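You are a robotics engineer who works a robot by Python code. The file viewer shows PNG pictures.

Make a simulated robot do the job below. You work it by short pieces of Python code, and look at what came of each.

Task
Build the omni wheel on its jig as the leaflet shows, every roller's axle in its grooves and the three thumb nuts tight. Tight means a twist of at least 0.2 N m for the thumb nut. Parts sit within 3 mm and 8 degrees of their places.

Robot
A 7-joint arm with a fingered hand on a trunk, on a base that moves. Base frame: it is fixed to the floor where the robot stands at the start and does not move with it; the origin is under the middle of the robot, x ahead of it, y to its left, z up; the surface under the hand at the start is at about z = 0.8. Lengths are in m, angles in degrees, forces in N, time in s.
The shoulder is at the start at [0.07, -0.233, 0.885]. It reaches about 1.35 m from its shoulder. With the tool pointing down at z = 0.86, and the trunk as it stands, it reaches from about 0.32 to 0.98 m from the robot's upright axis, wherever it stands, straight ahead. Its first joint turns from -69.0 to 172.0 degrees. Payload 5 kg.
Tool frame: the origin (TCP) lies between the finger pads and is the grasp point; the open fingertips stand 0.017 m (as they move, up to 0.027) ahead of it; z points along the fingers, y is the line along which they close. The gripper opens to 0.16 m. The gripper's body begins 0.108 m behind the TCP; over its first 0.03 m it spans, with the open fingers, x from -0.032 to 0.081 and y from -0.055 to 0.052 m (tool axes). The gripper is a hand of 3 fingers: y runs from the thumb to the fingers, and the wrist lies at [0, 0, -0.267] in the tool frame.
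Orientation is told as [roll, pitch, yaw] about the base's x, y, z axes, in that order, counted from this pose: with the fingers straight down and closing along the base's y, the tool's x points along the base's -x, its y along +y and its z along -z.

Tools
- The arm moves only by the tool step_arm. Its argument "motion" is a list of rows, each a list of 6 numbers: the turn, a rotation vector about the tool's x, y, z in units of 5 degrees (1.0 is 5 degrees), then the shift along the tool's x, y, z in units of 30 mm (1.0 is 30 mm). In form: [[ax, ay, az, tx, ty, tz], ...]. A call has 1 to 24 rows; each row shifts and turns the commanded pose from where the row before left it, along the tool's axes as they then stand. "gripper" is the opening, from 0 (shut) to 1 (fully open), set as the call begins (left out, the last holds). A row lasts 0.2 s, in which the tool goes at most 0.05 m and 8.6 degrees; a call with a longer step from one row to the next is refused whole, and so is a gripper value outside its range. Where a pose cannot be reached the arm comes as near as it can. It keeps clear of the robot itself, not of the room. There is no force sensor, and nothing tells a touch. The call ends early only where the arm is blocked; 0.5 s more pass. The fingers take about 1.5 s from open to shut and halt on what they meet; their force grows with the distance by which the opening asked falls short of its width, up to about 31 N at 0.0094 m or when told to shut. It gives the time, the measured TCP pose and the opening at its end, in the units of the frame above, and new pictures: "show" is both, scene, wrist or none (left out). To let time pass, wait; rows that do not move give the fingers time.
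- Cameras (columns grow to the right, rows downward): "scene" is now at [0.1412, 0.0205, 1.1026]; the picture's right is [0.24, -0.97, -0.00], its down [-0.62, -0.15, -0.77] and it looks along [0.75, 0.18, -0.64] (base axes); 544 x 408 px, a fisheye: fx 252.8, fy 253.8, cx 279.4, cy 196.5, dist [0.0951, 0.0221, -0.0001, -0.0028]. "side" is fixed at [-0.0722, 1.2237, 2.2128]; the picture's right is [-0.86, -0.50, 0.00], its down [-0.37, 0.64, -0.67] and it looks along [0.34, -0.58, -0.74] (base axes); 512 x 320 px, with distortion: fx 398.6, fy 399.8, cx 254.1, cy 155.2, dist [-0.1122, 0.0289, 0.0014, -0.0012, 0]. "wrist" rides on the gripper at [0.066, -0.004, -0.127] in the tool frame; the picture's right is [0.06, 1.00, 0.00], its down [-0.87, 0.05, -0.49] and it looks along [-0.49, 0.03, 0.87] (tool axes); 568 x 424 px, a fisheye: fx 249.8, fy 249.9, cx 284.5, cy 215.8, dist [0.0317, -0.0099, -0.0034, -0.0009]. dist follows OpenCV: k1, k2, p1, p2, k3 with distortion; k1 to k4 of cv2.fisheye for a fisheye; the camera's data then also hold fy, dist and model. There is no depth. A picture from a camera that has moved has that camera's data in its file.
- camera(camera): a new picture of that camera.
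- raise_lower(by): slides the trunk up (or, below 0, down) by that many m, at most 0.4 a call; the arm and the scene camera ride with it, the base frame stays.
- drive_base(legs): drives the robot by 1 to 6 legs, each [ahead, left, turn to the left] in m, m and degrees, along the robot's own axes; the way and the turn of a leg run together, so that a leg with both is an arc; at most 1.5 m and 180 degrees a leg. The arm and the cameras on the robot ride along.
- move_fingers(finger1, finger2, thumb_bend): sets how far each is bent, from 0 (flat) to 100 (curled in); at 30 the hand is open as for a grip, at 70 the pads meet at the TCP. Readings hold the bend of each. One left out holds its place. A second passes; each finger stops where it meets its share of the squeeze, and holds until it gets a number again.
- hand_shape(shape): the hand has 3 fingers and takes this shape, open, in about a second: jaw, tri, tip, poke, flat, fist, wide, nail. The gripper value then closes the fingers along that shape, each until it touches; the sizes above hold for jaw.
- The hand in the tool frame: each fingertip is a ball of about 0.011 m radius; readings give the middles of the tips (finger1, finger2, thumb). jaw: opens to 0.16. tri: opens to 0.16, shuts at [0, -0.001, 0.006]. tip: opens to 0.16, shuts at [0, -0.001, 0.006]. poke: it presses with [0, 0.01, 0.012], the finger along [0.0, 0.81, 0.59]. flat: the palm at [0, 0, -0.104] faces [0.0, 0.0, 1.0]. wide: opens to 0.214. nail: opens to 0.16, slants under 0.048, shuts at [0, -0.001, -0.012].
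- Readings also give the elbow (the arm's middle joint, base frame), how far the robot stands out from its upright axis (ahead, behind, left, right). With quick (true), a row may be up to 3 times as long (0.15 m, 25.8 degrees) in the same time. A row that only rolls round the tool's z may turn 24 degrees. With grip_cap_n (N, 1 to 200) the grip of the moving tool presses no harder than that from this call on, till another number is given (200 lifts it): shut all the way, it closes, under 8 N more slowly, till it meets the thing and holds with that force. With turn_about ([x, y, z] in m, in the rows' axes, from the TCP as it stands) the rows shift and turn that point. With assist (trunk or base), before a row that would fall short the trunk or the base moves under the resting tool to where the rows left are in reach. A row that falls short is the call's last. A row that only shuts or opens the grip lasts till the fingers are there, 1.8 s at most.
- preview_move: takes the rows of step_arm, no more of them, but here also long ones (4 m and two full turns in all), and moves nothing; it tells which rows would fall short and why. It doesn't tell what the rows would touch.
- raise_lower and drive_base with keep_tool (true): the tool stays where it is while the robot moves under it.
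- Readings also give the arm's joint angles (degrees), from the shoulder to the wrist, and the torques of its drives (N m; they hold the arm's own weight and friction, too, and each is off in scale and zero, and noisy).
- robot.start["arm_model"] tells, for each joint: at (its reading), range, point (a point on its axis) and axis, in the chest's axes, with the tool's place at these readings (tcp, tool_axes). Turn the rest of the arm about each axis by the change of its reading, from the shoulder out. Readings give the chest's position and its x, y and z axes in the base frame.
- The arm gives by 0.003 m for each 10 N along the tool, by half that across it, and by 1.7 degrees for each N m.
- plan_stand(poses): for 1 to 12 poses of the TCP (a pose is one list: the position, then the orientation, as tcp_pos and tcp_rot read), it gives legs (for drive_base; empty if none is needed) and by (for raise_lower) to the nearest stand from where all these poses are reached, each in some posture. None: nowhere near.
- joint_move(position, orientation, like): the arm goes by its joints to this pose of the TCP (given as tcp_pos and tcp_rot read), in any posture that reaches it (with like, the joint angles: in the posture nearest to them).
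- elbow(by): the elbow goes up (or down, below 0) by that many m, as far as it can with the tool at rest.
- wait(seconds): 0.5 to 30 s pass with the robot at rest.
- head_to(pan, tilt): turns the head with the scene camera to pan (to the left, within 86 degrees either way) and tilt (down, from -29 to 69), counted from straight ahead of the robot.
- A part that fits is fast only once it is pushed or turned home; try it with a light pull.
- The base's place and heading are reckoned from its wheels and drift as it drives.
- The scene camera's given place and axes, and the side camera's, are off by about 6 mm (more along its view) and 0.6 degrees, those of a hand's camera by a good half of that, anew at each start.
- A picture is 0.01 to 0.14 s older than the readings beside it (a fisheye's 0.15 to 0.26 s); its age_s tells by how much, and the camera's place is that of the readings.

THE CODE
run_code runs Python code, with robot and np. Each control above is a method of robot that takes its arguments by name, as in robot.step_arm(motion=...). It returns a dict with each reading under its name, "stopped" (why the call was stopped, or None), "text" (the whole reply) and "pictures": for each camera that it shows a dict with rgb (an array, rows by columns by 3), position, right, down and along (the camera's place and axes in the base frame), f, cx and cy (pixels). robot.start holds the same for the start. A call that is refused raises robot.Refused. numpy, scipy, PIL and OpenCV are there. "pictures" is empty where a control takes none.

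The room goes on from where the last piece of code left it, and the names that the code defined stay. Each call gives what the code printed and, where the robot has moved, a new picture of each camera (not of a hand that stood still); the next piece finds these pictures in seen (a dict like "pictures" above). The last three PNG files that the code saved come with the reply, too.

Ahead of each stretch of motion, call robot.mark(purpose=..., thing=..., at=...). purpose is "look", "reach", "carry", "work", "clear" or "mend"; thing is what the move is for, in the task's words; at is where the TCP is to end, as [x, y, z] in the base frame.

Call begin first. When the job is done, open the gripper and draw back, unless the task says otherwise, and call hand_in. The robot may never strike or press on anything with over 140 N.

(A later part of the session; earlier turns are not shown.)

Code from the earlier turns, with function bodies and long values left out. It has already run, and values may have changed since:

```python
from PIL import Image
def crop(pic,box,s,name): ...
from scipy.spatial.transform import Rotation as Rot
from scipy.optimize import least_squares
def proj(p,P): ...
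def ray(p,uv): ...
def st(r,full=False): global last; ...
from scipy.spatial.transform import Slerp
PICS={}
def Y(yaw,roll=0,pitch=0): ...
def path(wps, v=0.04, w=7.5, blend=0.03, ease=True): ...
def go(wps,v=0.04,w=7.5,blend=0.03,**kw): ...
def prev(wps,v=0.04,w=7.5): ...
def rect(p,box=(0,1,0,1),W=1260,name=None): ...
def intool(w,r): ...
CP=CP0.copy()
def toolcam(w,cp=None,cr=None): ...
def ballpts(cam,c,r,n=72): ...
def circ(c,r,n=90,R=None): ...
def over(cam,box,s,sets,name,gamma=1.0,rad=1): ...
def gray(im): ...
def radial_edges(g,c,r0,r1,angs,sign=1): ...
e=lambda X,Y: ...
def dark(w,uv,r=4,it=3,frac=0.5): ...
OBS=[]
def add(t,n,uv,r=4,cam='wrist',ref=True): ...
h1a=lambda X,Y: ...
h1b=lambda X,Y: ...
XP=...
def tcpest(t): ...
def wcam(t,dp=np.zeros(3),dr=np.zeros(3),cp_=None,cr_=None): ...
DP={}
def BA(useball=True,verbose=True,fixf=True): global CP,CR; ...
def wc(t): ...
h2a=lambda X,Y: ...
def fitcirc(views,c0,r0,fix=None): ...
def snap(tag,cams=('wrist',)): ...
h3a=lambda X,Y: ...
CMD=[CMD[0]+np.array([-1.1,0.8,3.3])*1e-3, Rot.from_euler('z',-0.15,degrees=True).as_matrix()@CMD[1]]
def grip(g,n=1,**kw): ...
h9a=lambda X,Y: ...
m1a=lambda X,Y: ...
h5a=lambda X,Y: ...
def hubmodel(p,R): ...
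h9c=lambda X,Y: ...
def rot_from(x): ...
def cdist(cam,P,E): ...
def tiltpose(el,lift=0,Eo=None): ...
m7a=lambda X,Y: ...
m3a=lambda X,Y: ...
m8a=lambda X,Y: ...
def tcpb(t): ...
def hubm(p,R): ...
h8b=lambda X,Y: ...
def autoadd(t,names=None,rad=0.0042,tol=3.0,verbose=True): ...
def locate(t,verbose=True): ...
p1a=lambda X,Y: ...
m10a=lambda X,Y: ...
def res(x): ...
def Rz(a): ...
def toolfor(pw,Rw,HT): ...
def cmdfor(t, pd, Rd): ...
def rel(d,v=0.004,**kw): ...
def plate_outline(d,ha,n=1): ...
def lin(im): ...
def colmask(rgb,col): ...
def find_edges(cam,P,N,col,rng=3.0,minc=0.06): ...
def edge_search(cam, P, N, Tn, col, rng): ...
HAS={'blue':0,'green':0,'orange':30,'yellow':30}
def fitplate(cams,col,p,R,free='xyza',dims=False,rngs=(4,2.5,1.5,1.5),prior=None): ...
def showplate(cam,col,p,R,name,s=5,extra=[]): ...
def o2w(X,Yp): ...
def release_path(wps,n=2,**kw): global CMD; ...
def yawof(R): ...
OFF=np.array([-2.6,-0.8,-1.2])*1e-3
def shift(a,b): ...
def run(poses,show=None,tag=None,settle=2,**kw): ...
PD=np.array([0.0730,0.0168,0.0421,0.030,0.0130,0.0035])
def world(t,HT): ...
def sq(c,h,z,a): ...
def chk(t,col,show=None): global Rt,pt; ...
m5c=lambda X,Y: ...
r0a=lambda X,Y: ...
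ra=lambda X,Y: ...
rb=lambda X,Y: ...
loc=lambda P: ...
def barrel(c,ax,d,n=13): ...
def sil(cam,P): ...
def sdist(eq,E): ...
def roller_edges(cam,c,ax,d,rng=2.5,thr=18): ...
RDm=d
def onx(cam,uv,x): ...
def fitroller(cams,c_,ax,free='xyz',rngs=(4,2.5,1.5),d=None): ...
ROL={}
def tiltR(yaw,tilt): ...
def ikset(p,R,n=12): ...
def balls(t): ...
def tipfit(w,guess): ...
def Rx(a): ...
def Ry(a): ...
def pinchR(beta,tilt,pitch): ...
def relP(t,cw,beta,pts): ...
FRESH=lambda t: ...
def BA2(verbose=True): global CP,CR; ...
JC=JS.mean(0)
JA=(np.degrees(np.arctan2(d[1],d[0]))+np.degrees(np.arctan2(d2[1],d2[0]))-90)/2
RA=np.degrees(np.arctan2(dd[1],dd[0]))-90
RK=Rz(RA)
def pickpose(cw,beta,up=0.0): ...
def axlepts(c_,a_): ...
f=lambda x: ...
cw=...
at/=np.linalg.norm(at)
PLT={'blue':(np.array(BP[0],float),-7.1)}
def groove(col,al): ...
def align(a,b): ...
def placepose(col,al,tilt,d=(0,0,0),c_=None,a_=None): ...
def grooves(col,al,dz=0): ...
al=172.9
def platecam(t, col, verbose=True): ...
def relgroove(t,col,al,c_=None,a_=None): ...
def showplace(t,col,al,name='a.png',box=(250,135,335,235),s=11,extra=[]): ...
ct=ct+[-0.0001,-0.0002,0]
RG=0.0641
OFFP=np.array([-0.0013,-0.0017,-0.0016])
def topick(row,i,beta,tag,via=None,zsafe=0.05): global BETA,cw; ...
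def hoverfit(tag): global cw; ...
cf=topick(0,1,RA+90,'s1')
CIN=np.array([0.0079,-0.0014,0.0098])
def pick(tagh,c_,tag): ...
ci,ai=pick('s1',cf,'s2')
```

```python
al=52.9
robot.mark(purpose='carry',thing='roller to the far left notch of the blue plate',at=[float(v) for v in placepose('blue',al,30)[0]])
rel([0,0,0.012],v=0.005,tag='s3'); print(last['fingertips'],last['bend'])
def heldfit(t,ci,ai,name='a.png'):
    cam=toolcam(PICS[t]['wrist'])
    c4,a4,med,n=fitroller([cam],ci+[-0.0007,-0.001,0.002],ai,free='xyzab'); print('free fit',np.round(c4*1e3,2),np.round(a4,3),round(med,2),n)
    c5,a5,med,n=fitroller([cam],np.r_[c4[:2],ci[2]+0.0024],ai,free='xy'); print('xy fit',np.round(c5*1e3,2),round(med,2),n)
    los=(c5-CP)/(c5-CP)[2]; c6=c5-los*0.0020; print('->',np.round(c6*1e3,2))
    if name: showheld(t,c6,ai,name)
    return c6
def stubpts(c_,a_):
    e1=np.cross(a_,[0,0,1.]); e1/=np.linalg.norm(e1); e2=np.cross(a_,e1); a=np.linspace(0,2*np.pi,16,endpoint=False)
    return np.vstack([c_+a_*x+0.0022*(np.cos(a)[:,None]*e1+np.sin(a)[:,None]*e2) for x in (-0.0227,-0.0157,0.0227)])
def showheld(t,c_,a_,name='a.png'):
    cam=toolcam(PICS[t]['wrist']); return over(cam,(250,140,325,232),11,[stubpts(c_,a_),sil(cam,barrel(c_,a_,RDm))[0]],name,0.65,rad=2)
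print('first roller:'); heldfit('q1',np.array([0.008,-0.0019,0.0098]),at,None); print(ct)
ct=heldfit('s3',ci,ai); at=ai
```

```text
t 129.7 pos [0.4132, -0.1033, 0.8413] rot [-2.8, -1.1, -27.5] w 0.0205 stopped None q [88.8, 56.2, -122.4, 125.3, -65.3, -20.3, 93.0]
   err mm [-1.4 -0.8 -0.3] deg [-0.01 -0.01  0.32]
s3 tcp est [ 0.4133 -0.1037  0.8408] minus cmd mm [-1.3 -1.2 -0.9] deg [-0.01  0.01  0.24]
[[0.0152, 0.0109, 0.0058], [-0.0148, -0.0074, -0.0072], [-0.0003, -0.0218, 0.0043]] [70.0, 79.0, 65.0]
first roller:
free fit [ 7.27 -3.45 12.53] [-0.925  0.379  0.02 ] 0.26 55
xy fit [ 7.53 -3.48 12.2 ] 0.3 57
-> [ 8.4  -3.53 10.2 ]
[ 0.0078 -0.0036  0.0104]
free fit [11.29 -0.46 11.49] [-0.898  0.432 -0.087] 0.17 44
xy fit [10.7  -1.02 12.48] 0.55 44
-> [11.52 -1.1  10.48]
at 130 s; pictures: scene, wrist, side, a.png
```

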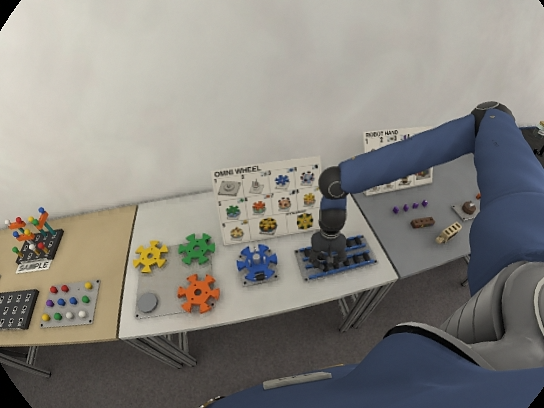

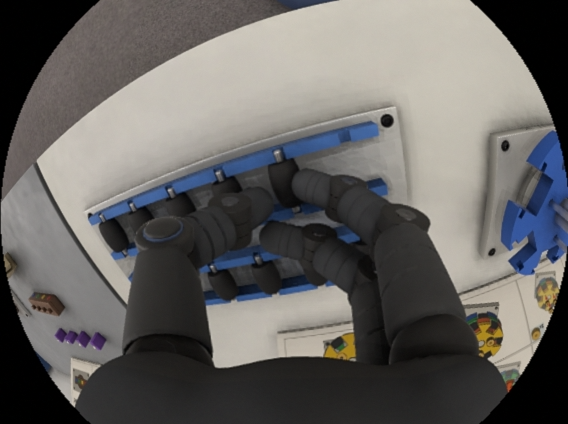

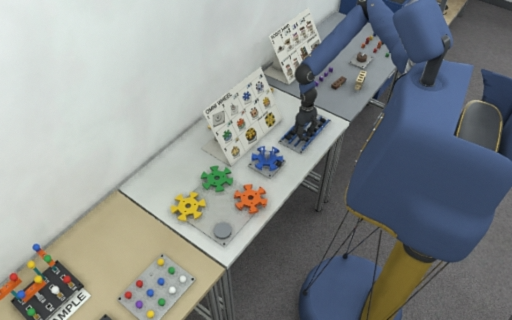

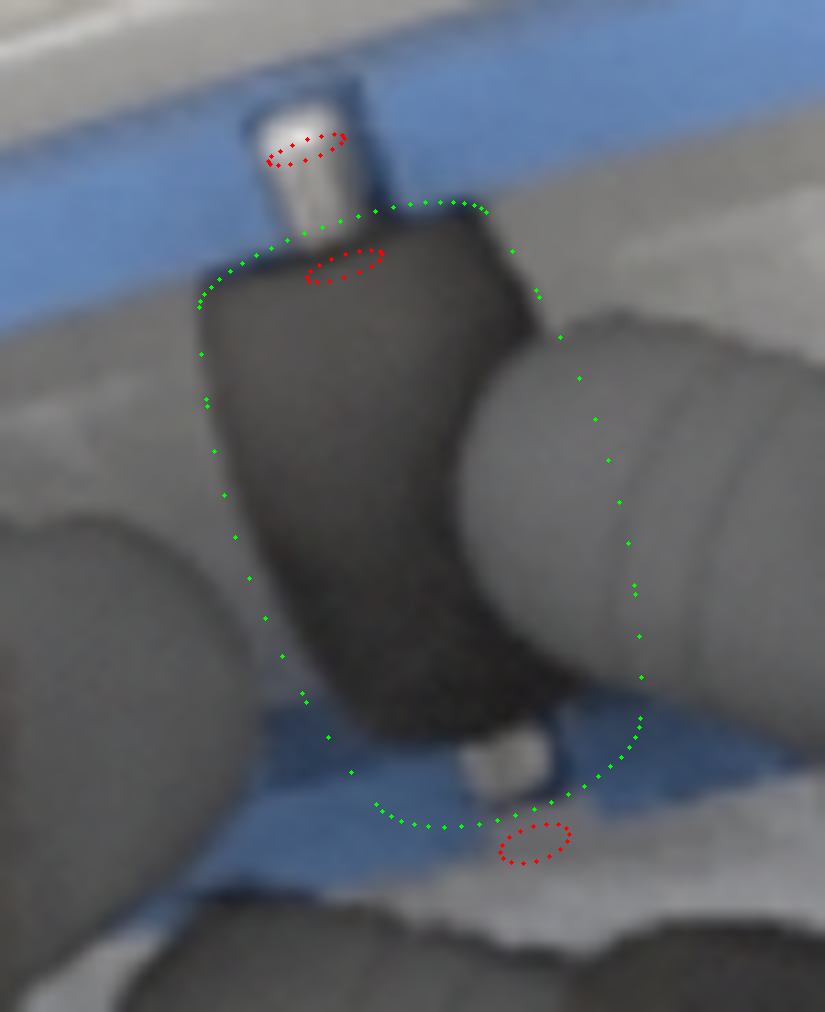

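```python
robot.mark(purpose='mend',thing='second roller, gripped anew',at=[float(v) for v in pickpose(cw,BETA)[0]])
st(robot.move_fingers(finger1=62.5)); print(last['fingertips'],last['bend'])
snap('s4'); cf=hoverfit('s4')
def pick(tagh,c_,tag,th=67.5,lim=-0.0145):
    p,R=tcpb(tagh); dl=(c_-R@CIN)-p; print('move mm',np.round(dl*1e3,1))
    assert np.abs(dl[:2]).max()<0.004 and lim<dl[2]<-0.008
    go([(CMD[0]+dl*[1,1,0.35],CMD[1]),(CMD[0]+dl,CMD[1])],v=0.005,blend=0.002)
    st(robot.move_fingers(finger1=70,thumb_bend=th)); print(last['fingertips'],last['bend'])
    snap(tag); autoadd(tag); locate(tag)
    print('tips rel roller',relP(tag,c_,BETA,PICS[tag]['r']['fingertips']).tolist())
    p,R=tcpb(tag); ci=R.T@(c_-p); ai=R.T@RK[:,0]; ai=ai*-np.sign(ai[0]); print('in hand',np.round(ci*1e3,1),np.round(ai,3))
    over(wc(tag),(225,125,345,245),8,[sil(wc(tag),barrel(c_,RK[:,0],RDm))[0],axlepts(c_,RK[:,0])],'a.png',0.65,rad=2)
    return ci,ai
CIN=np.array([0.0079,-0.0014,0.0095])
ci,ai=pick('s4',cf,'s5')
box=(235,140,325,232)
Image.fromarray(np.hstack([over(toolcam(PICS[t]['wrist']),box,6,[],None,0.6) for t in ('r11','s2','s5')])).save('b.png')
```

```text
t 131.0 pos [0.4124, -0.1039, 0.8397] rot [-2.8, -0.9, -27.5] w 0.0279 stopped None q [88.8, 56.2, -122.4, 125.3, -65.3, -20.3, 93.0]
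[[0.0146, 0.0181, 0.0066], [-0.0148, -0.0074, -0.0072], [-0.0003, -0.0218, 0.0043]] [66.0, 79.0, 65.0]
s4 tcp est [ 0.4127 -0.1043  0.8398] minus cmd mm [-1.9 -1.8 -1.9] deg [-0.    0.12  0.26]
s4 [('jFR', array([-0.5, -0.7])), ('jNR', array([-0.7, -0.7])), ('rNL', array([-1.1, -1. ]))]
s4 tcp [ 0.4134 -0.1038  0.8402] [ -2.85  -1.   -27.56] minus cmd [-1.2 -1.3 -1.4] px 0.16
roller [-1.7  0.   0. ] 0.25 54
tips rel roller [[3.0, 19.7, 13.8], [21.4, -13.9, 29.4], [2.7, -22.7, 18.3]]
move mm [ -2.2   1.3 -12. ]
t 132.3 pos [0.4114, -0.1022, 0.8279] rot [-2.9, -1.0, -27.6] w 0.0351 stopped None q [87.5, 55.8, -122.5, 124.6, -64.4, -21.2, 92.6]
   err mm [-1.1 -1.  -1.7] deg [-0.05  0.12  0.22]
t 133.5 pos [0.4116, -0.1026, 0.8283] rot [-2.9, -1.0, -27.6] w 0.0253 stopped None q [87.5, 55.8, -122.5, 124.6, -64.5, -21.2, 92.6]
[[0.015, 0.0193, 0.0078], [-0.0157, -0.0058, -0.0073], [-0.0004, -0.018, 0.0048]] [65.0, 78.0, 67.0]
s5 tcp est [ 0.4118 -0.1027  0.8281] minus cmd mm [-0.6 -1.5 -1.5] deg [-0.08  0.12  0.32]
s5 [('jFR', array([ 0.4, -0.3])), ('jNR', array([0.4, 0.1])), ('rNL', array([ 0.7, -0. ]))]
s5 tcp [ 0.4116 -0.1032  0.8282] [ -2.93  -1.03 -27.52] minus cmd [-0.8 -2.  -1.4] px 0.14
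tips rel roller [[1.1, 21.3, 0.5], [20.9, -12.3, 17.5], [2.2, -18.8, 5.7]]
in hand [ 8.5 -0.9  9.5] [-0.934  0.357 -0.001]
at 134 s; pictures: scene, wrist, side, a.png, b.png
```

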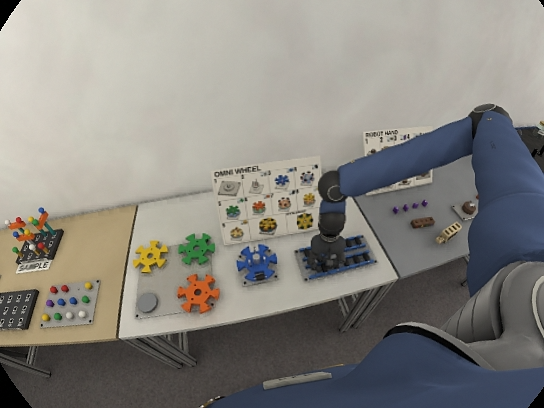

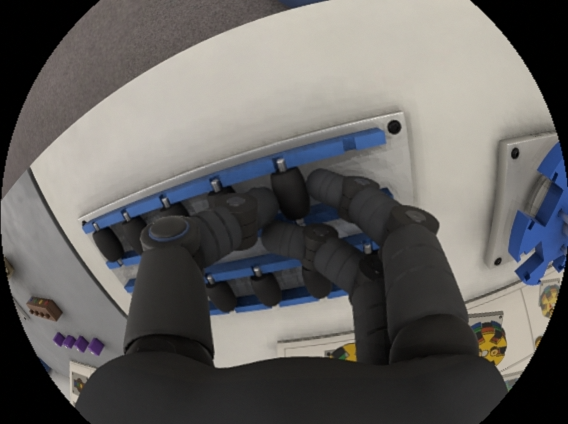

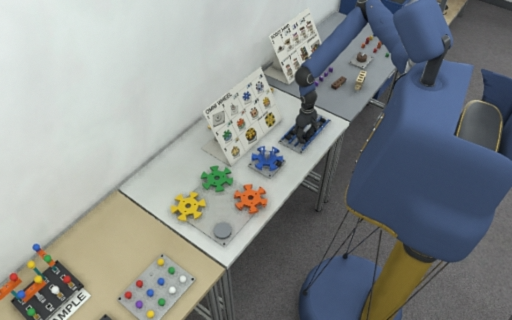

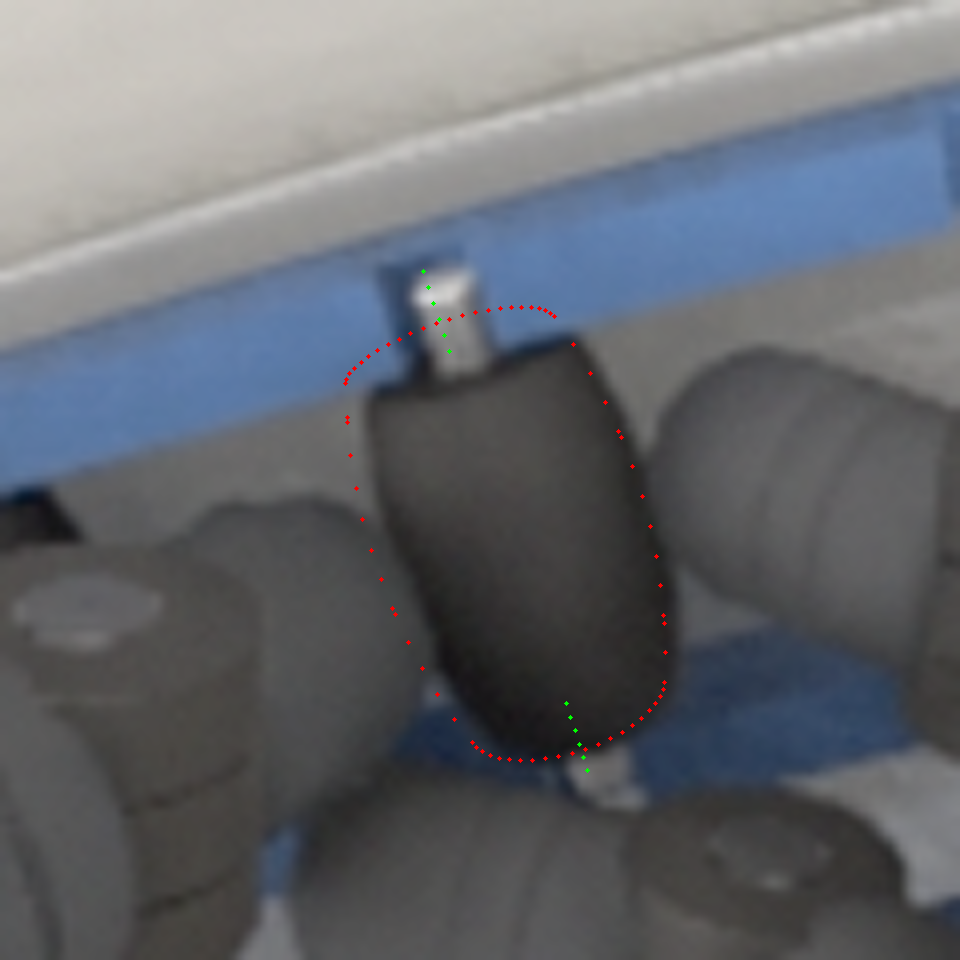

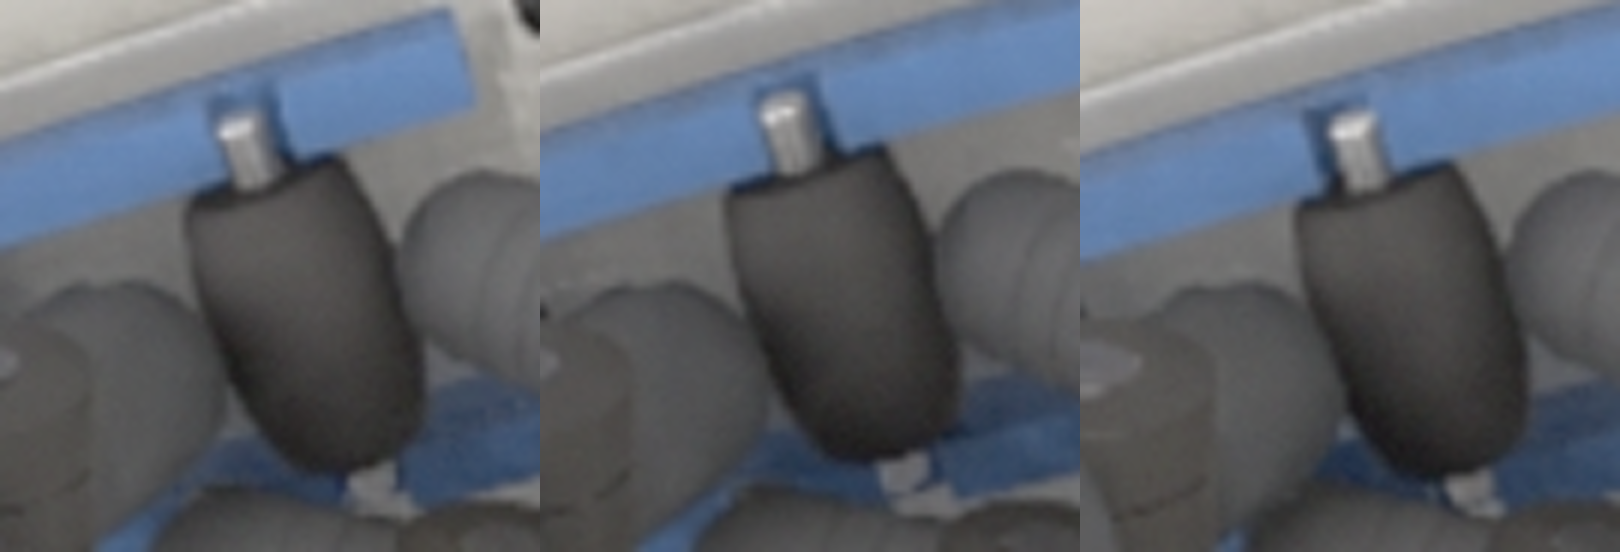

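```python
robot.mark(purpose='carry',thing='roller to the far left notch of the blue plate',at=[float(v) for v in placepose('blue',al,30,c_=ci,a_=ai)[0]])
rel([0,0,0.012],v=0.004,tag='s6'); print(last['fingertips'],last['bend'])
ct=heldfit('s6',ci+[0,0.001,0],ai); at=ai
```

```text
t 135.0 pos [0.4108, -0.1032, 0.8391] rot [-2.9, -1.0, -27.6] w 0.0244 stopped None q [88.4, 56.2, -122.0, 125.4, -65.5, -20.5, 93.2]
   err mm [-1.7 -2.  -2.5] deg [-0.05  0.12  0.22]
s6 tcp est [ 0.4111 -0.103   0.8397] minus cmd mm [-1.4 -1.7 -1.9] deg [-0.07  0.11  0.29]
[[0.015, 0.0193, 0.0078], [-0.0157, -0.0058, -0.0073], [-0.0004, -0.018, 0.0048]] [65.0, 78.0, 67.0]
free fit [ 6.61  0.95 13.2 ] [-0.936  0.352 -0.019] 0.18 58
xy fit [ 7.03  0.92 11.9 ] 0.26 60
-> [7.91 0.81 9.9 ]
at 135 s; pictures: scene, wrist, side, a.png
```

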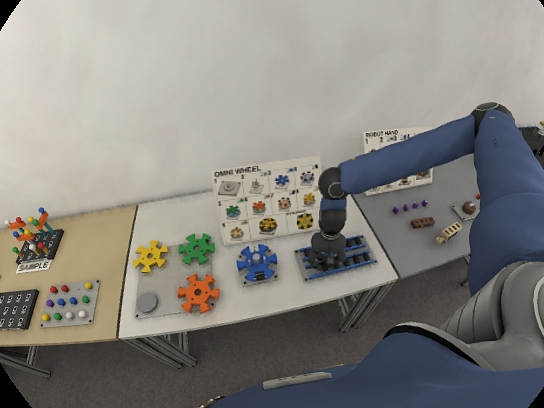

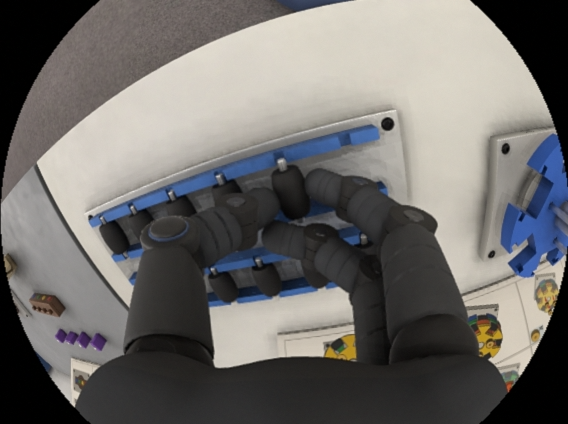

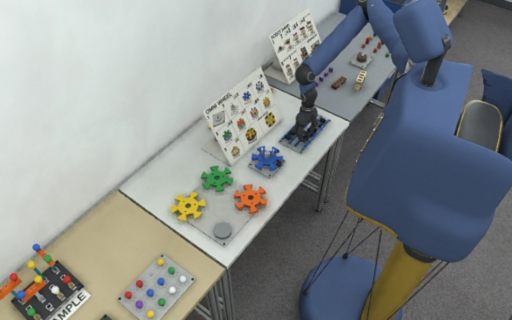

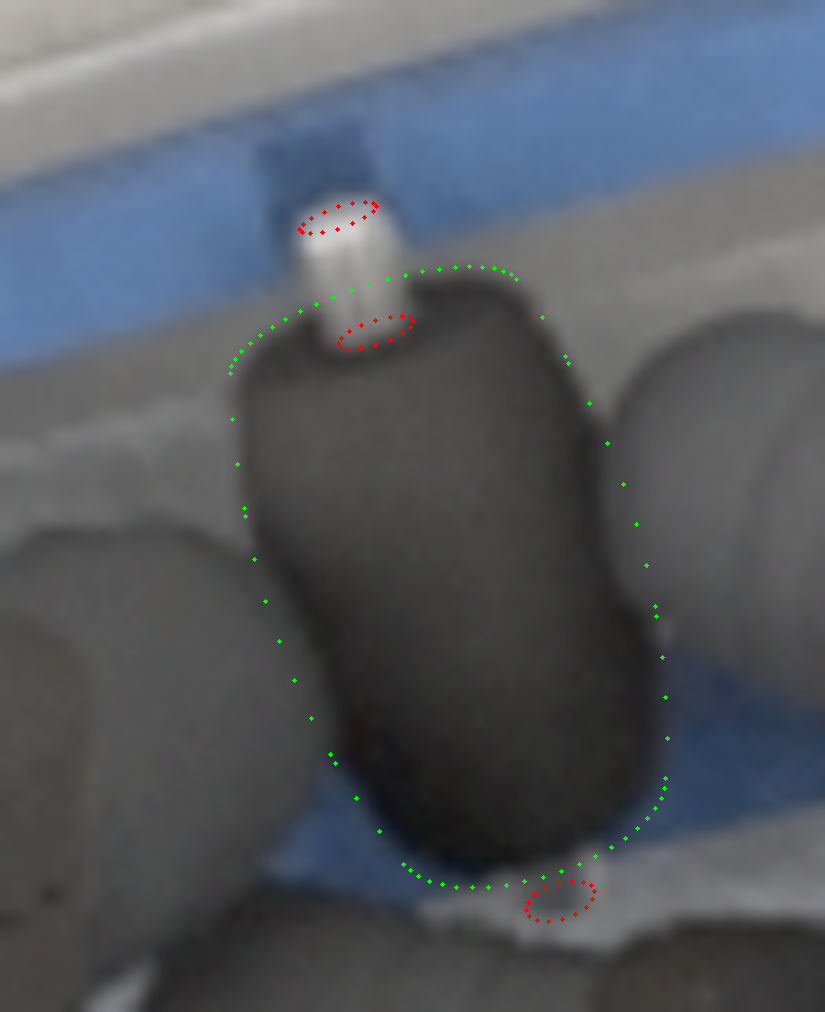

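```python
OFF=np.array([-0.0021,-0.0006,-0.0015])
def carry(col,al,tag,tilt=30,zs=0.937,via=[],up=0.015,out=0.012,zl=0.05):
    ph,Rh=placepose(col,al,tilt,(0,0,up)); g,B=groove(col,al)
    p1=ph+B[:,0]*out; p1[2]=zs
    p0=CMD[0].copy(); p0[2]=max(p0[2]+0.03,zs-zl)
    ps=path([(p0,CMD[1])]+via+[(p1-OFF,Rh),(ph-OFF,Rh)],v=0.028,w=7.8,blend=0.025)
    return ps
def look(tag,col,al,show=True):
    autoadd(tag); locate(tag); platecam(tag,col); d,a=relgroove(tag,col,al)
    print(PICS[tag]['r']['fingertips'])
    if show: showplace(tag,col,al)
    return d,a
def studclear(ps,tips=None):
    tips=np.array(last['fingertips']) if tips is None else tips; o=[]
    for p,R in ps:
        P=np.vstack([tips,ct])@R.T+p+OFF; m=9
        for k in range(3):
            s=np.r_[JC[:2]+0.03*Rz(JA+120*k)[:2,0],0.894]
            dd=np.hypot(np.linalg.norm(P[:,:2]-s[:2],axis=1),np.maximum(P[:,2]-0.894,0))-np.array([.0105,.0105,.012,.02])-0.0025; m=min(m,dd.min())
        o.append(m)
    return np.round(np.array(o)*1e3).astype(int)
pm=np.array([0.48,0.03,0.937]); 
ph,Rh=placepose('blue',al,30,(0,0,0.015))
via=[(pm,Slerp([0,1],Rot.from_matrix([CMD[1],Rh]))(0.45).as_matrix())]
ps=carry('blue',al,'s7',via=via); print(len(ps),studclear(ps))
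run(ps,tag='s7'); d,a=look('s7','blue',al)
```

```text
17 [182 178 160 134 109  84  61  40  24  16  16  13  27  42  39  30  28]
t 139.1 pos [0.5437, 0.1736, 0.8731] rot [-28.1, -10.1, -55.1] w 0.0243 stopped None q [97.8, 1.0, -134.7, 90.7, -71.5, 23.4, 140.0]
   err mm [-3.6 -0.9 -1.4] deg [ 0.23 -0.15  0.38]
s7 tcp est [0.5442 0.1732 0.8732] minus cmd mm [-3.2 -1.2 -1.3] deg [ 0.1  -0.13  0.35]
s7 [('jNL', array([-1.,  0.]))]
s7 tcp [0.5447 0.1736 0.8727] [-28.18 -10.2  -55.13] minus cmd [-2.7 -0.9 -1.8] px 0.02
s7 tcp [0.5464 0.1738 0.8727] [-28.21 -10.17 -55.57] minus cmd [-0.9 -0.6 -1.8] n 87 med px 0.14
s7 roller - groove (out, along, up) mm [ 0.73 -0.95 14.7 ] yaw -0.11 pitch -0.01
[[0.015, 0.0193, 0.0078], [-0.0157, -0.0058, -0.0073], [-0.0004, -0.018, 0.0048]]
at 139 s; pictures: scene, wrist, side, a.png
```

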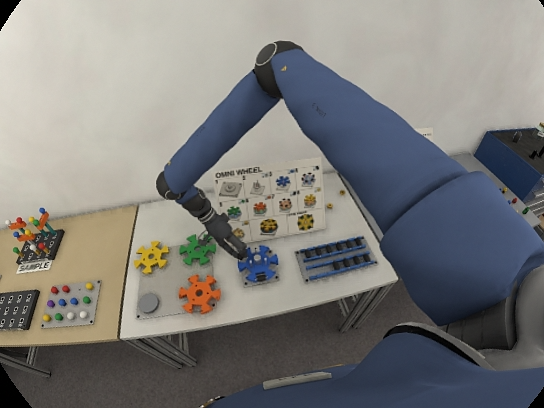

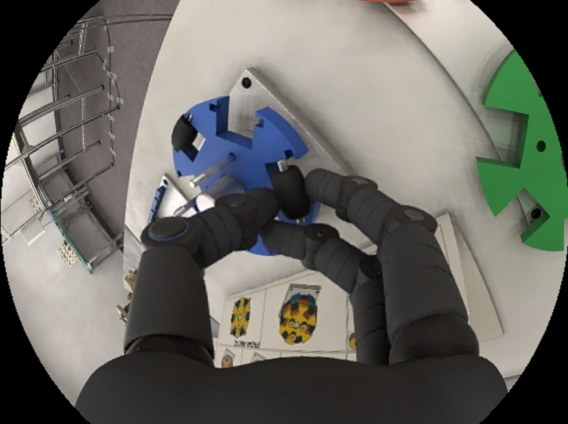

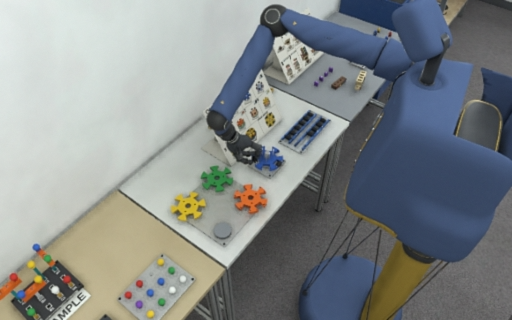

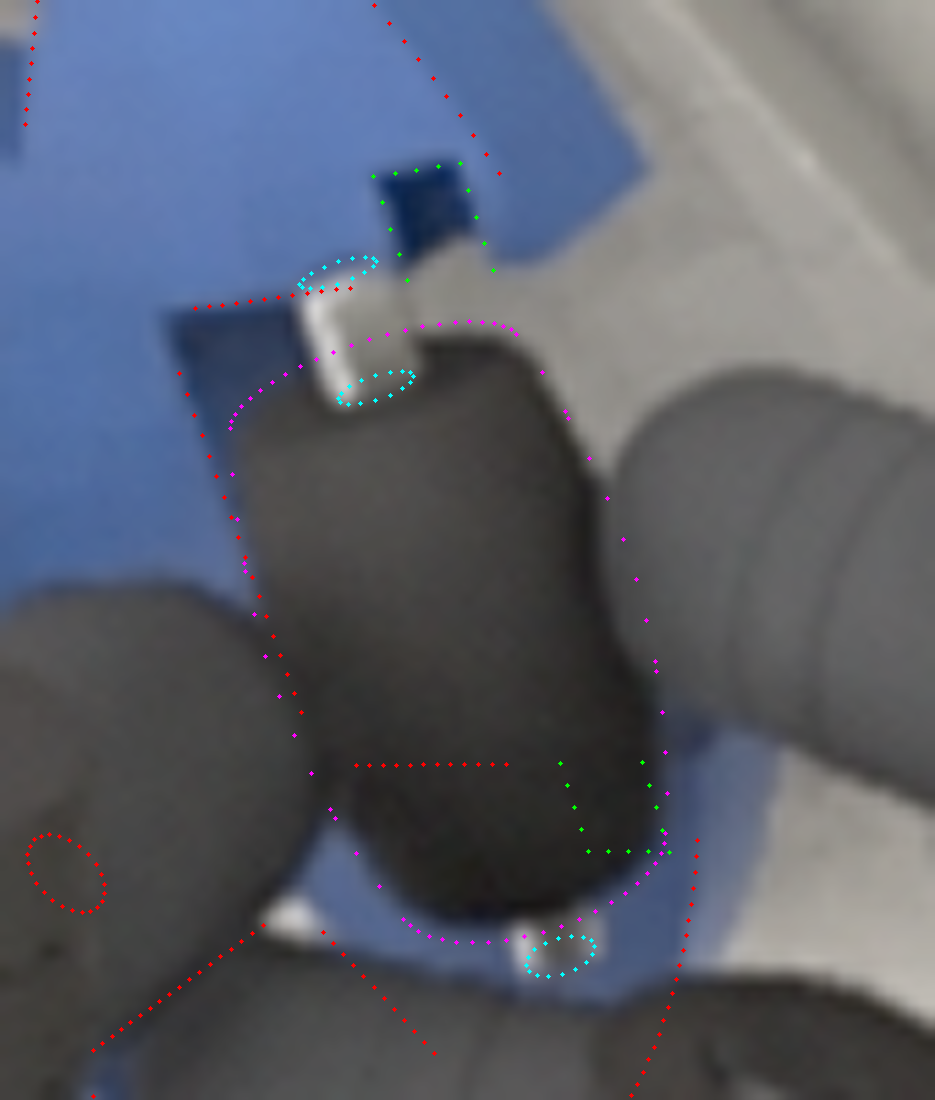

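```python
def platefit(t,col,verbose=True):
    # plate (x, y, yaw) and small tool corrections from picture t; updates PLT
    c0,ang0=PLT[col]; P,N=plate_outline(PD,HAS[col]); Tn=np.cross([0,0,1.],N)
    ob=[o for o in OBS if o[0]==t and o[2] in XP and o[2][0]=='j']; x=np.r_[DP.get(t,np.zeros(6)),0,0,0]
    def pl(x): return c0+[x[6],x[7],0],Rz(ang0+np.degrees(x[8]))
    for rng in (2.5,1.5,1.5):
        c,Rp=pl(x); e,n,ok=edge_search(wcam(t,x[:3],x[3:6]),P@Rp.T+c,N@Rp.T,Tn@Rp.T,col,rng)
        def res(d):
            cam=wcam(t,d[:3],d[3:6]); c,Rp=pl(d)
            return np.r_[((proj(cam,P@Rp.T+c)-e)*n).sum(1)[ok]/0.35,np.ravel([proj(cam,XP[o[2]])[0]-o[3] for o in ob])/0.3,d[:3]/0.0007,d[3:6]/np.radians([0.1,0.1,0.15]),d[6:8]/0.002,d[8]/0.03]
        s=least_squares(res,x,x_scale=1e-3,loss='soft_l1',f_scale=1.0); x=s.x
    DP[t]=x[:6]; PLT[col]=(c0+[x[6],x[7],0],ang0+np.degrees(x[8])); p,R=tcpb(t)
    if verbose: print(t,'tcp-cmd',np.round((p-PICS[t]['cmd'][0])*1e3,1),'plate d',np.round((PLT[col][0][:2]-JC[:2])*1e3,2),'ang',round(PLT[col][1],2),'n',ok.sum(),'med px',np.round(np.median(np.abs(s.fun[:ok.sum()]))*.35,2))
def AL(col,al): a0=PLT[col][1]; return a0+60*round((al-a0)/60)
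def groove(col,al):
    c,_=PLT[col]; B=Rz(AL(col,al)); return c+B[:,0]*RG+[0,0,-0.003],B
def look(tag,col,al,show=True):
    autoadd(tag,verbose=False); locate(tag,verbose=False); platefit(tag,col); d,a=relgroove(tag,col,al)
    print(PICS[tag]['r']['fingertips'])
    if show: showplace(tag,col,al)
    return d,a
def lower(col,al,d,up,tag,tgt=(0,0),dyaw=0,v=0.004):
    g,B=groove(col,al); dl=np.r_[tgt,up]-d; R=Rz(dyaw)@CMD[1]; dp=CMD[1]@ct-R@ct
    go([(CMD[0]+dp+B@(dl*[1,1,0.3]),R),(CMD[0]+dp+B@dl,R)],v=v,blend=0.002,tag=tag)
    return look(tag,col,al)
d,a=look('s7','blue',al)
d,a=lower('blue',al,d,0.0068,'s8',tgt=(0,0.0002))
```

```text
s7 tcp-cmd [-2.6 -0.9 -1.8] plate d [-1.3  -0.39] ang -6.59 n 87 med px 0.13
s7 roller - groove (out, along, up) mm [ 0.71 -1.05 14.71] yaw -0.18 pitch -0.03
[[0.015, 0.0193, 0.0078], [-0.0157, -0.0058, -0.0073], [-0.0004, -0.018, 0.0048]]
t 140.4 pos [0.5429, 0.1741, 0.8642] rot [-28.1, -10.1, -55.1] w 0.0243 stopped None q [97.1, 0.9, -134.8, 90.2, -71.3, 23.0, 140.0]
   err mm [-3.  -0.5 -2.4] deg [ 0.23 -0.15  0.38]
s8 tcp est [0.5433 0.174  0.8639] minus cmd mm [-2.6 -0.6 -2.7] deg [ 0.17 -0.11  0.34]
s8 tcp-cmd [-2.9 -1.5 -2.2] plate d [-0.98 -0.36] ang -6.79 n 81 med px 0.14
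s8 roller - groove (out, along, up) mm [-0.87  0.57  6.42] yaw 0.08 pitch -0.03
[[0.015, 0.0193, 0.0078], [-0.0157, -0.0058, -0.0073], [-0.0004, -0.018, 0.0048]]
at 140 s; pictures: scene, wrist, side, a.png
```

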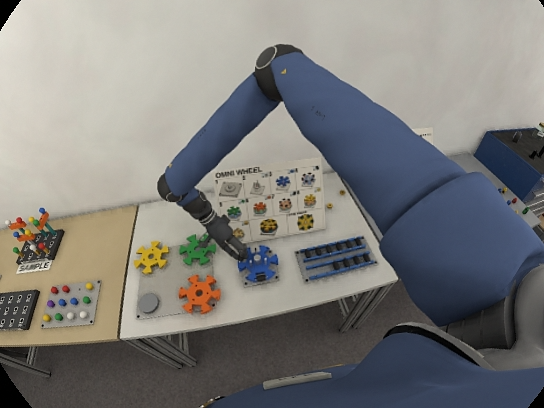

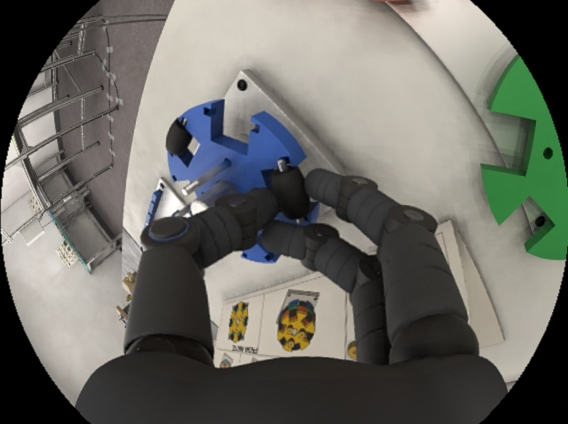

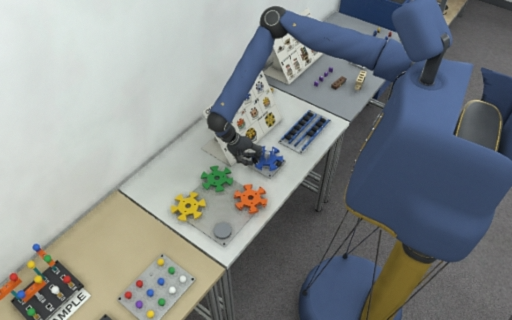

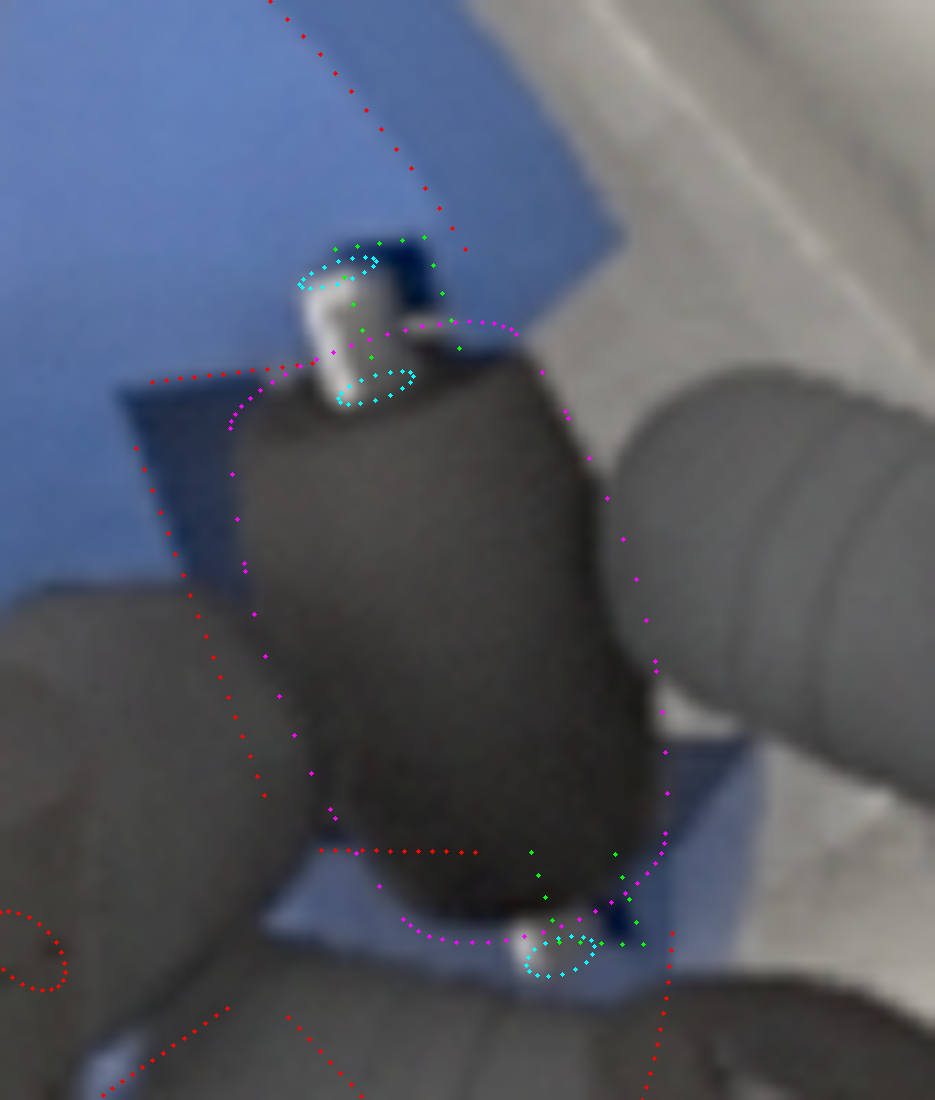

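```python
def seat(col,al,d,tag,up=0.0012,k=0.85,tgt=(0,0.0001)):
    g,B=groove(col,al); dl=np.r_[tgt,up]-d; dl[:2]*=k; R=CMD[1]; p=CMD[0]
    z0=max(d[2]-0.0058,0.0003)
    run([(p+B@np.r_[dl[:2],-z0],R),(p+B@np.r_[dl[:2],(dl[2]-z0)/2],R),(p+B@dl,R)],tag=tag)
    return look(tag,col,al)
d,a=seat('blue',al,d,'s9')
```

```text
t 141.5 pos [0.5442, 0.1742, 0.859] rot [-28.1, -10.1, -55.1] w 0.0243 stopped None q [96.7, 0.8, -134.9, 89.8, -71.2, 22.8, 139.8]
   err mm [-2.5 -0.8 -2.4] deg [ 0.23 -0.15  0.38]
s9 tcp est [0.5439 0.1744 0.86  ] minus cmd mm [-2.7 -0.6 -1.4] deg [ 0.18 -0.14  0.38]
s9 tcp-cmd [-3.  -1.2 -1.3] plate d [-1.11 -0.58] ang -6.87 n 84 med px 0.17
s9 roller - groove (out, along, up) mm [0.32 0.49 2.11] yaw 0.19 pitch 0.01
[[0.015, 0.0193, 0.0078], [-0.0157, -0.0058, -0.0073], [-0.0004, -0.018, 0.0048]]
at 142 s; pictures: scene, wrist, side, a.png
```

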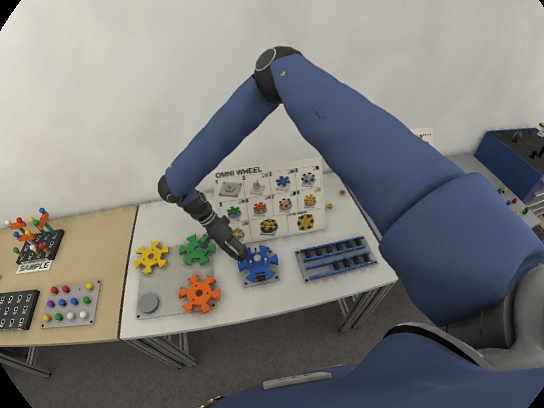

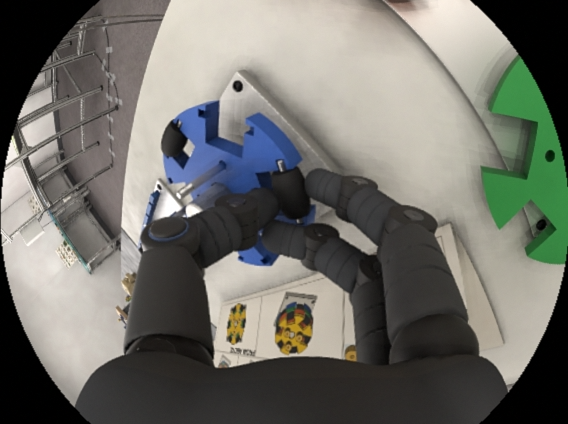

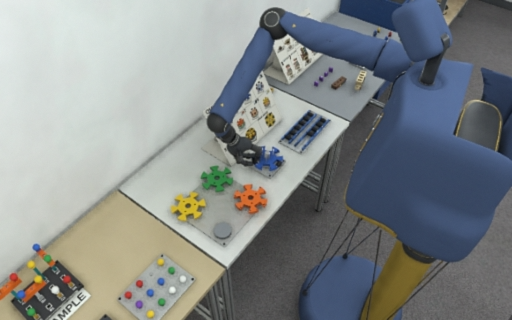

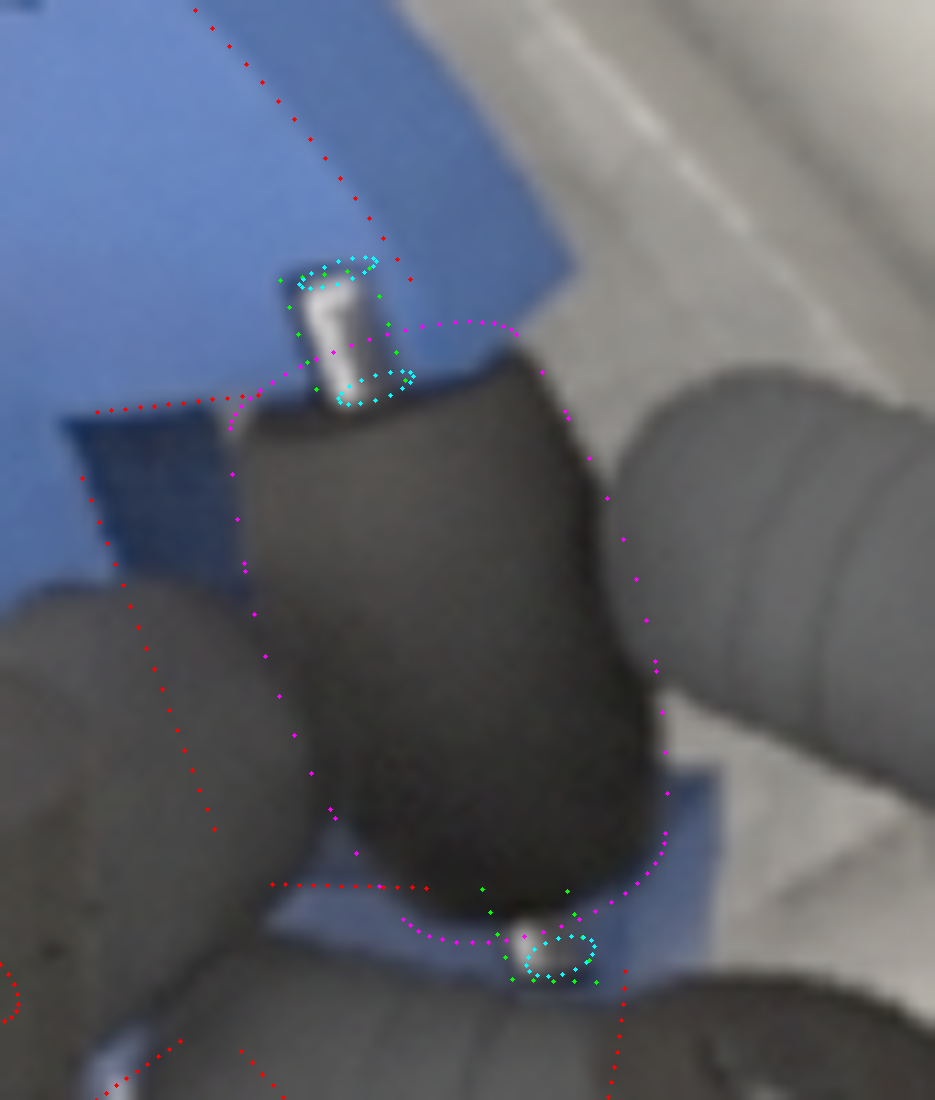

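```python
def release(col,al,tag):
    robot.mark(purpose='clear',thing='roller set in its grooves',at=[float(v) for v in CMD[0]+OFF+[0,0,0.06]])
    st(robot.move_fingers(finger1=61.5)); snap(tag); return look(tag,col,al)
release('blue',al,'s10')
```

```text
t 142.8 pos [0.5443, 0.174, 0.8591] rot [-28.1, -10.1, -55.1] w 0.0338 stopped None q [96.7, 0.8, -134.9, 89.8, -71.2, 22.8, 139.8]
s10 tcp est [0.544  0.1742 0.8601] minus cmd mm [-2.6 -0.8 -1.3] deg [ 0.18 -0.15  0.39]
s10 tcp-cmd [-2.8 -1.4 -1.2] plate d [-1.08 -0.44] ang -6.86 n 81 med px 0.13
s10 roller - groove (out, along, up) mm [0.15 0.17 2.19] yaw 0.18 pitch 0.01
[[0.0157, 0.0268, 0.0057], [-0.015, -0.0064, -0.0081], [-0.0005, -0.0189, 0.0047]]
at 143 s; pictures: scene, wrist, side, a.png
```

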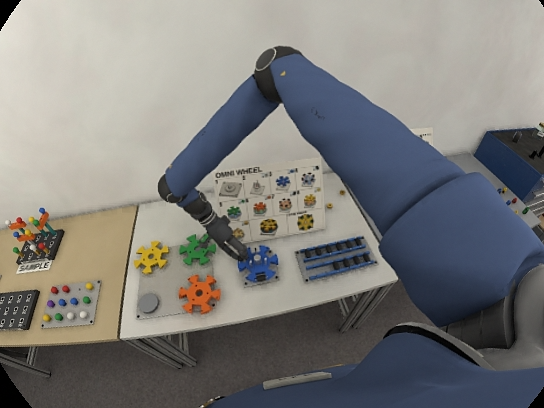

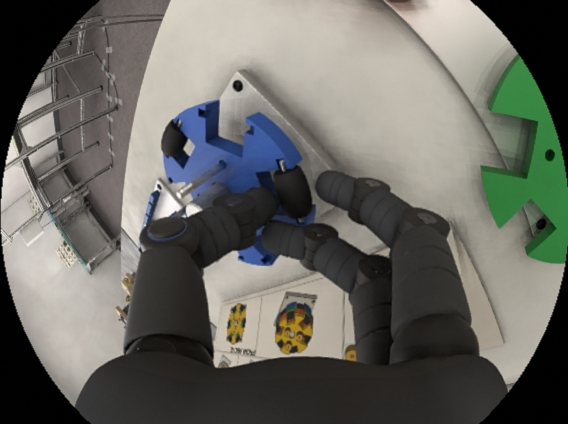

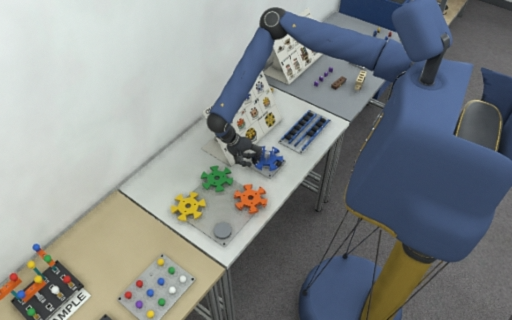

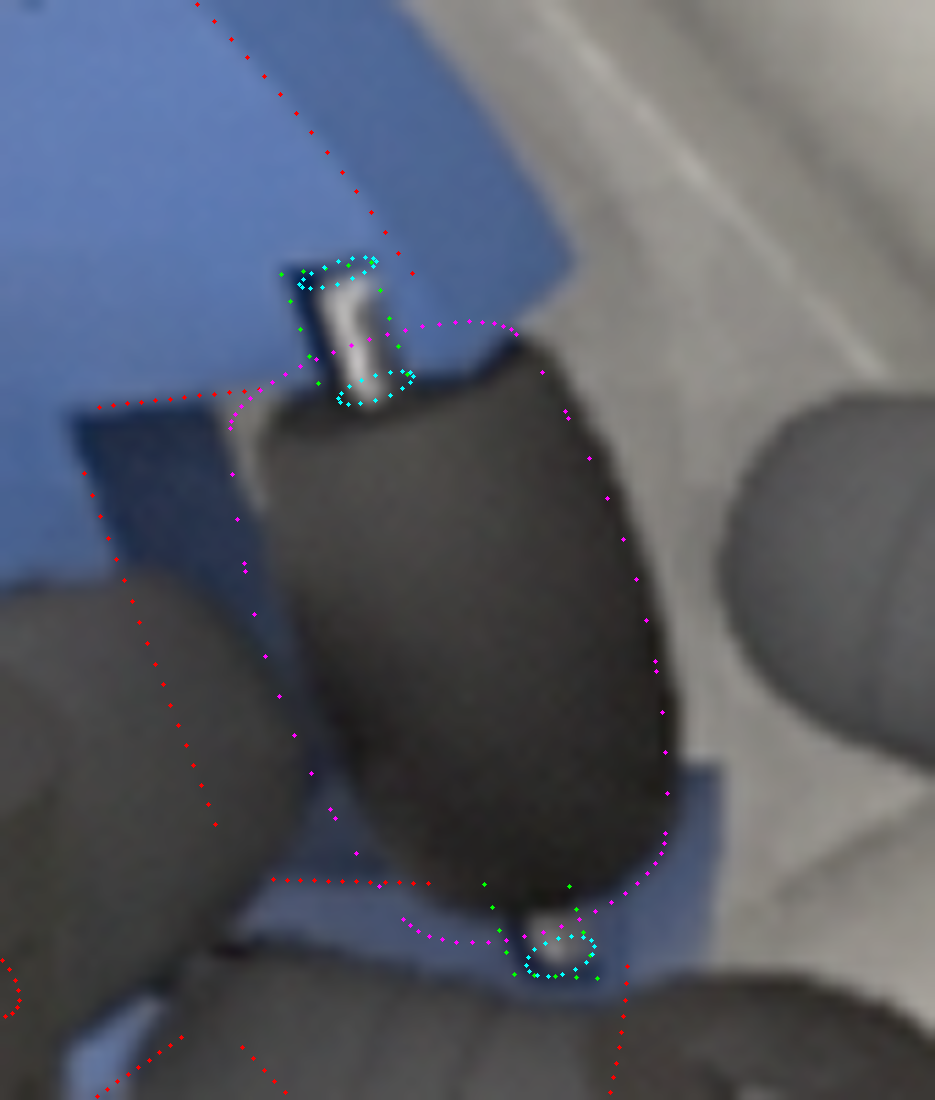

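```python
cam=toolcam(PICS['s10']['wrist'])
box=(130,170,300,290)
crop(PICS['s10']['wrist'],box,7,'a.png')
im=over(cam,box,7,[],'a.png',0.55)
def onxt(cam,uv,x):
    r=ray(cam,uv)[0]; t=(x-cam['position'][0])/r[0]; return cam['position']+r*t
p,R=tcpb('s10'); g,B=groove('blue',52.9)
for uv in ((236,203),(165,231)):
    for x in (0.011,0.013,0.015,0.017):
        P=onxt(cam,uv,x); Pc=P*[0,1,1]; print(uv,x,np.round(P*1e3,1),'centre in groove frame',np.round((p+R@Pc-g)@B*1e3,1))
print(np.round((p+R@np.array(last['fingertips'][2])-g)@B*1e3,1))
```

```text
(236, 203) 0.011 [ 11.  -29.9 -16. ] centre in groove frame [-14.3   3.6  40.3]
(236, 203) 0.013 [ 13.  -29.1 -20. ] centre in groove frame [-11.7   3.4  43.4]
(236, 203) 0.015 [ 15.  -28.4 -24. ] centre in groove frame [-9.1  3.1 46.5]
(236, 203) 0.017 [ 17.  -27.6 -27.9] centre in groove frame [-6.6  2.8 49.6]
(165, 231) 0.011 [ 11.  -57.9 -47.7] centre in groove frame [-21.2  13.5  80.9]
(165, 231) 0.013 [ 13.  -56.2 -50.6] centre in groove frame [-18.4  13.   82.6]
(165, 231) 0.015 [ 15.  -54.5 -53.6] centre in groove frame [-15.6  12.4  84.4]
(165, 231) 0.017 [ 17.  -52.9 -56.5] centre in groove frame [-12.8  11.8  86.1]
[-15.8  -0.7  17.3]
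at 143 s; pictures: a.png
```

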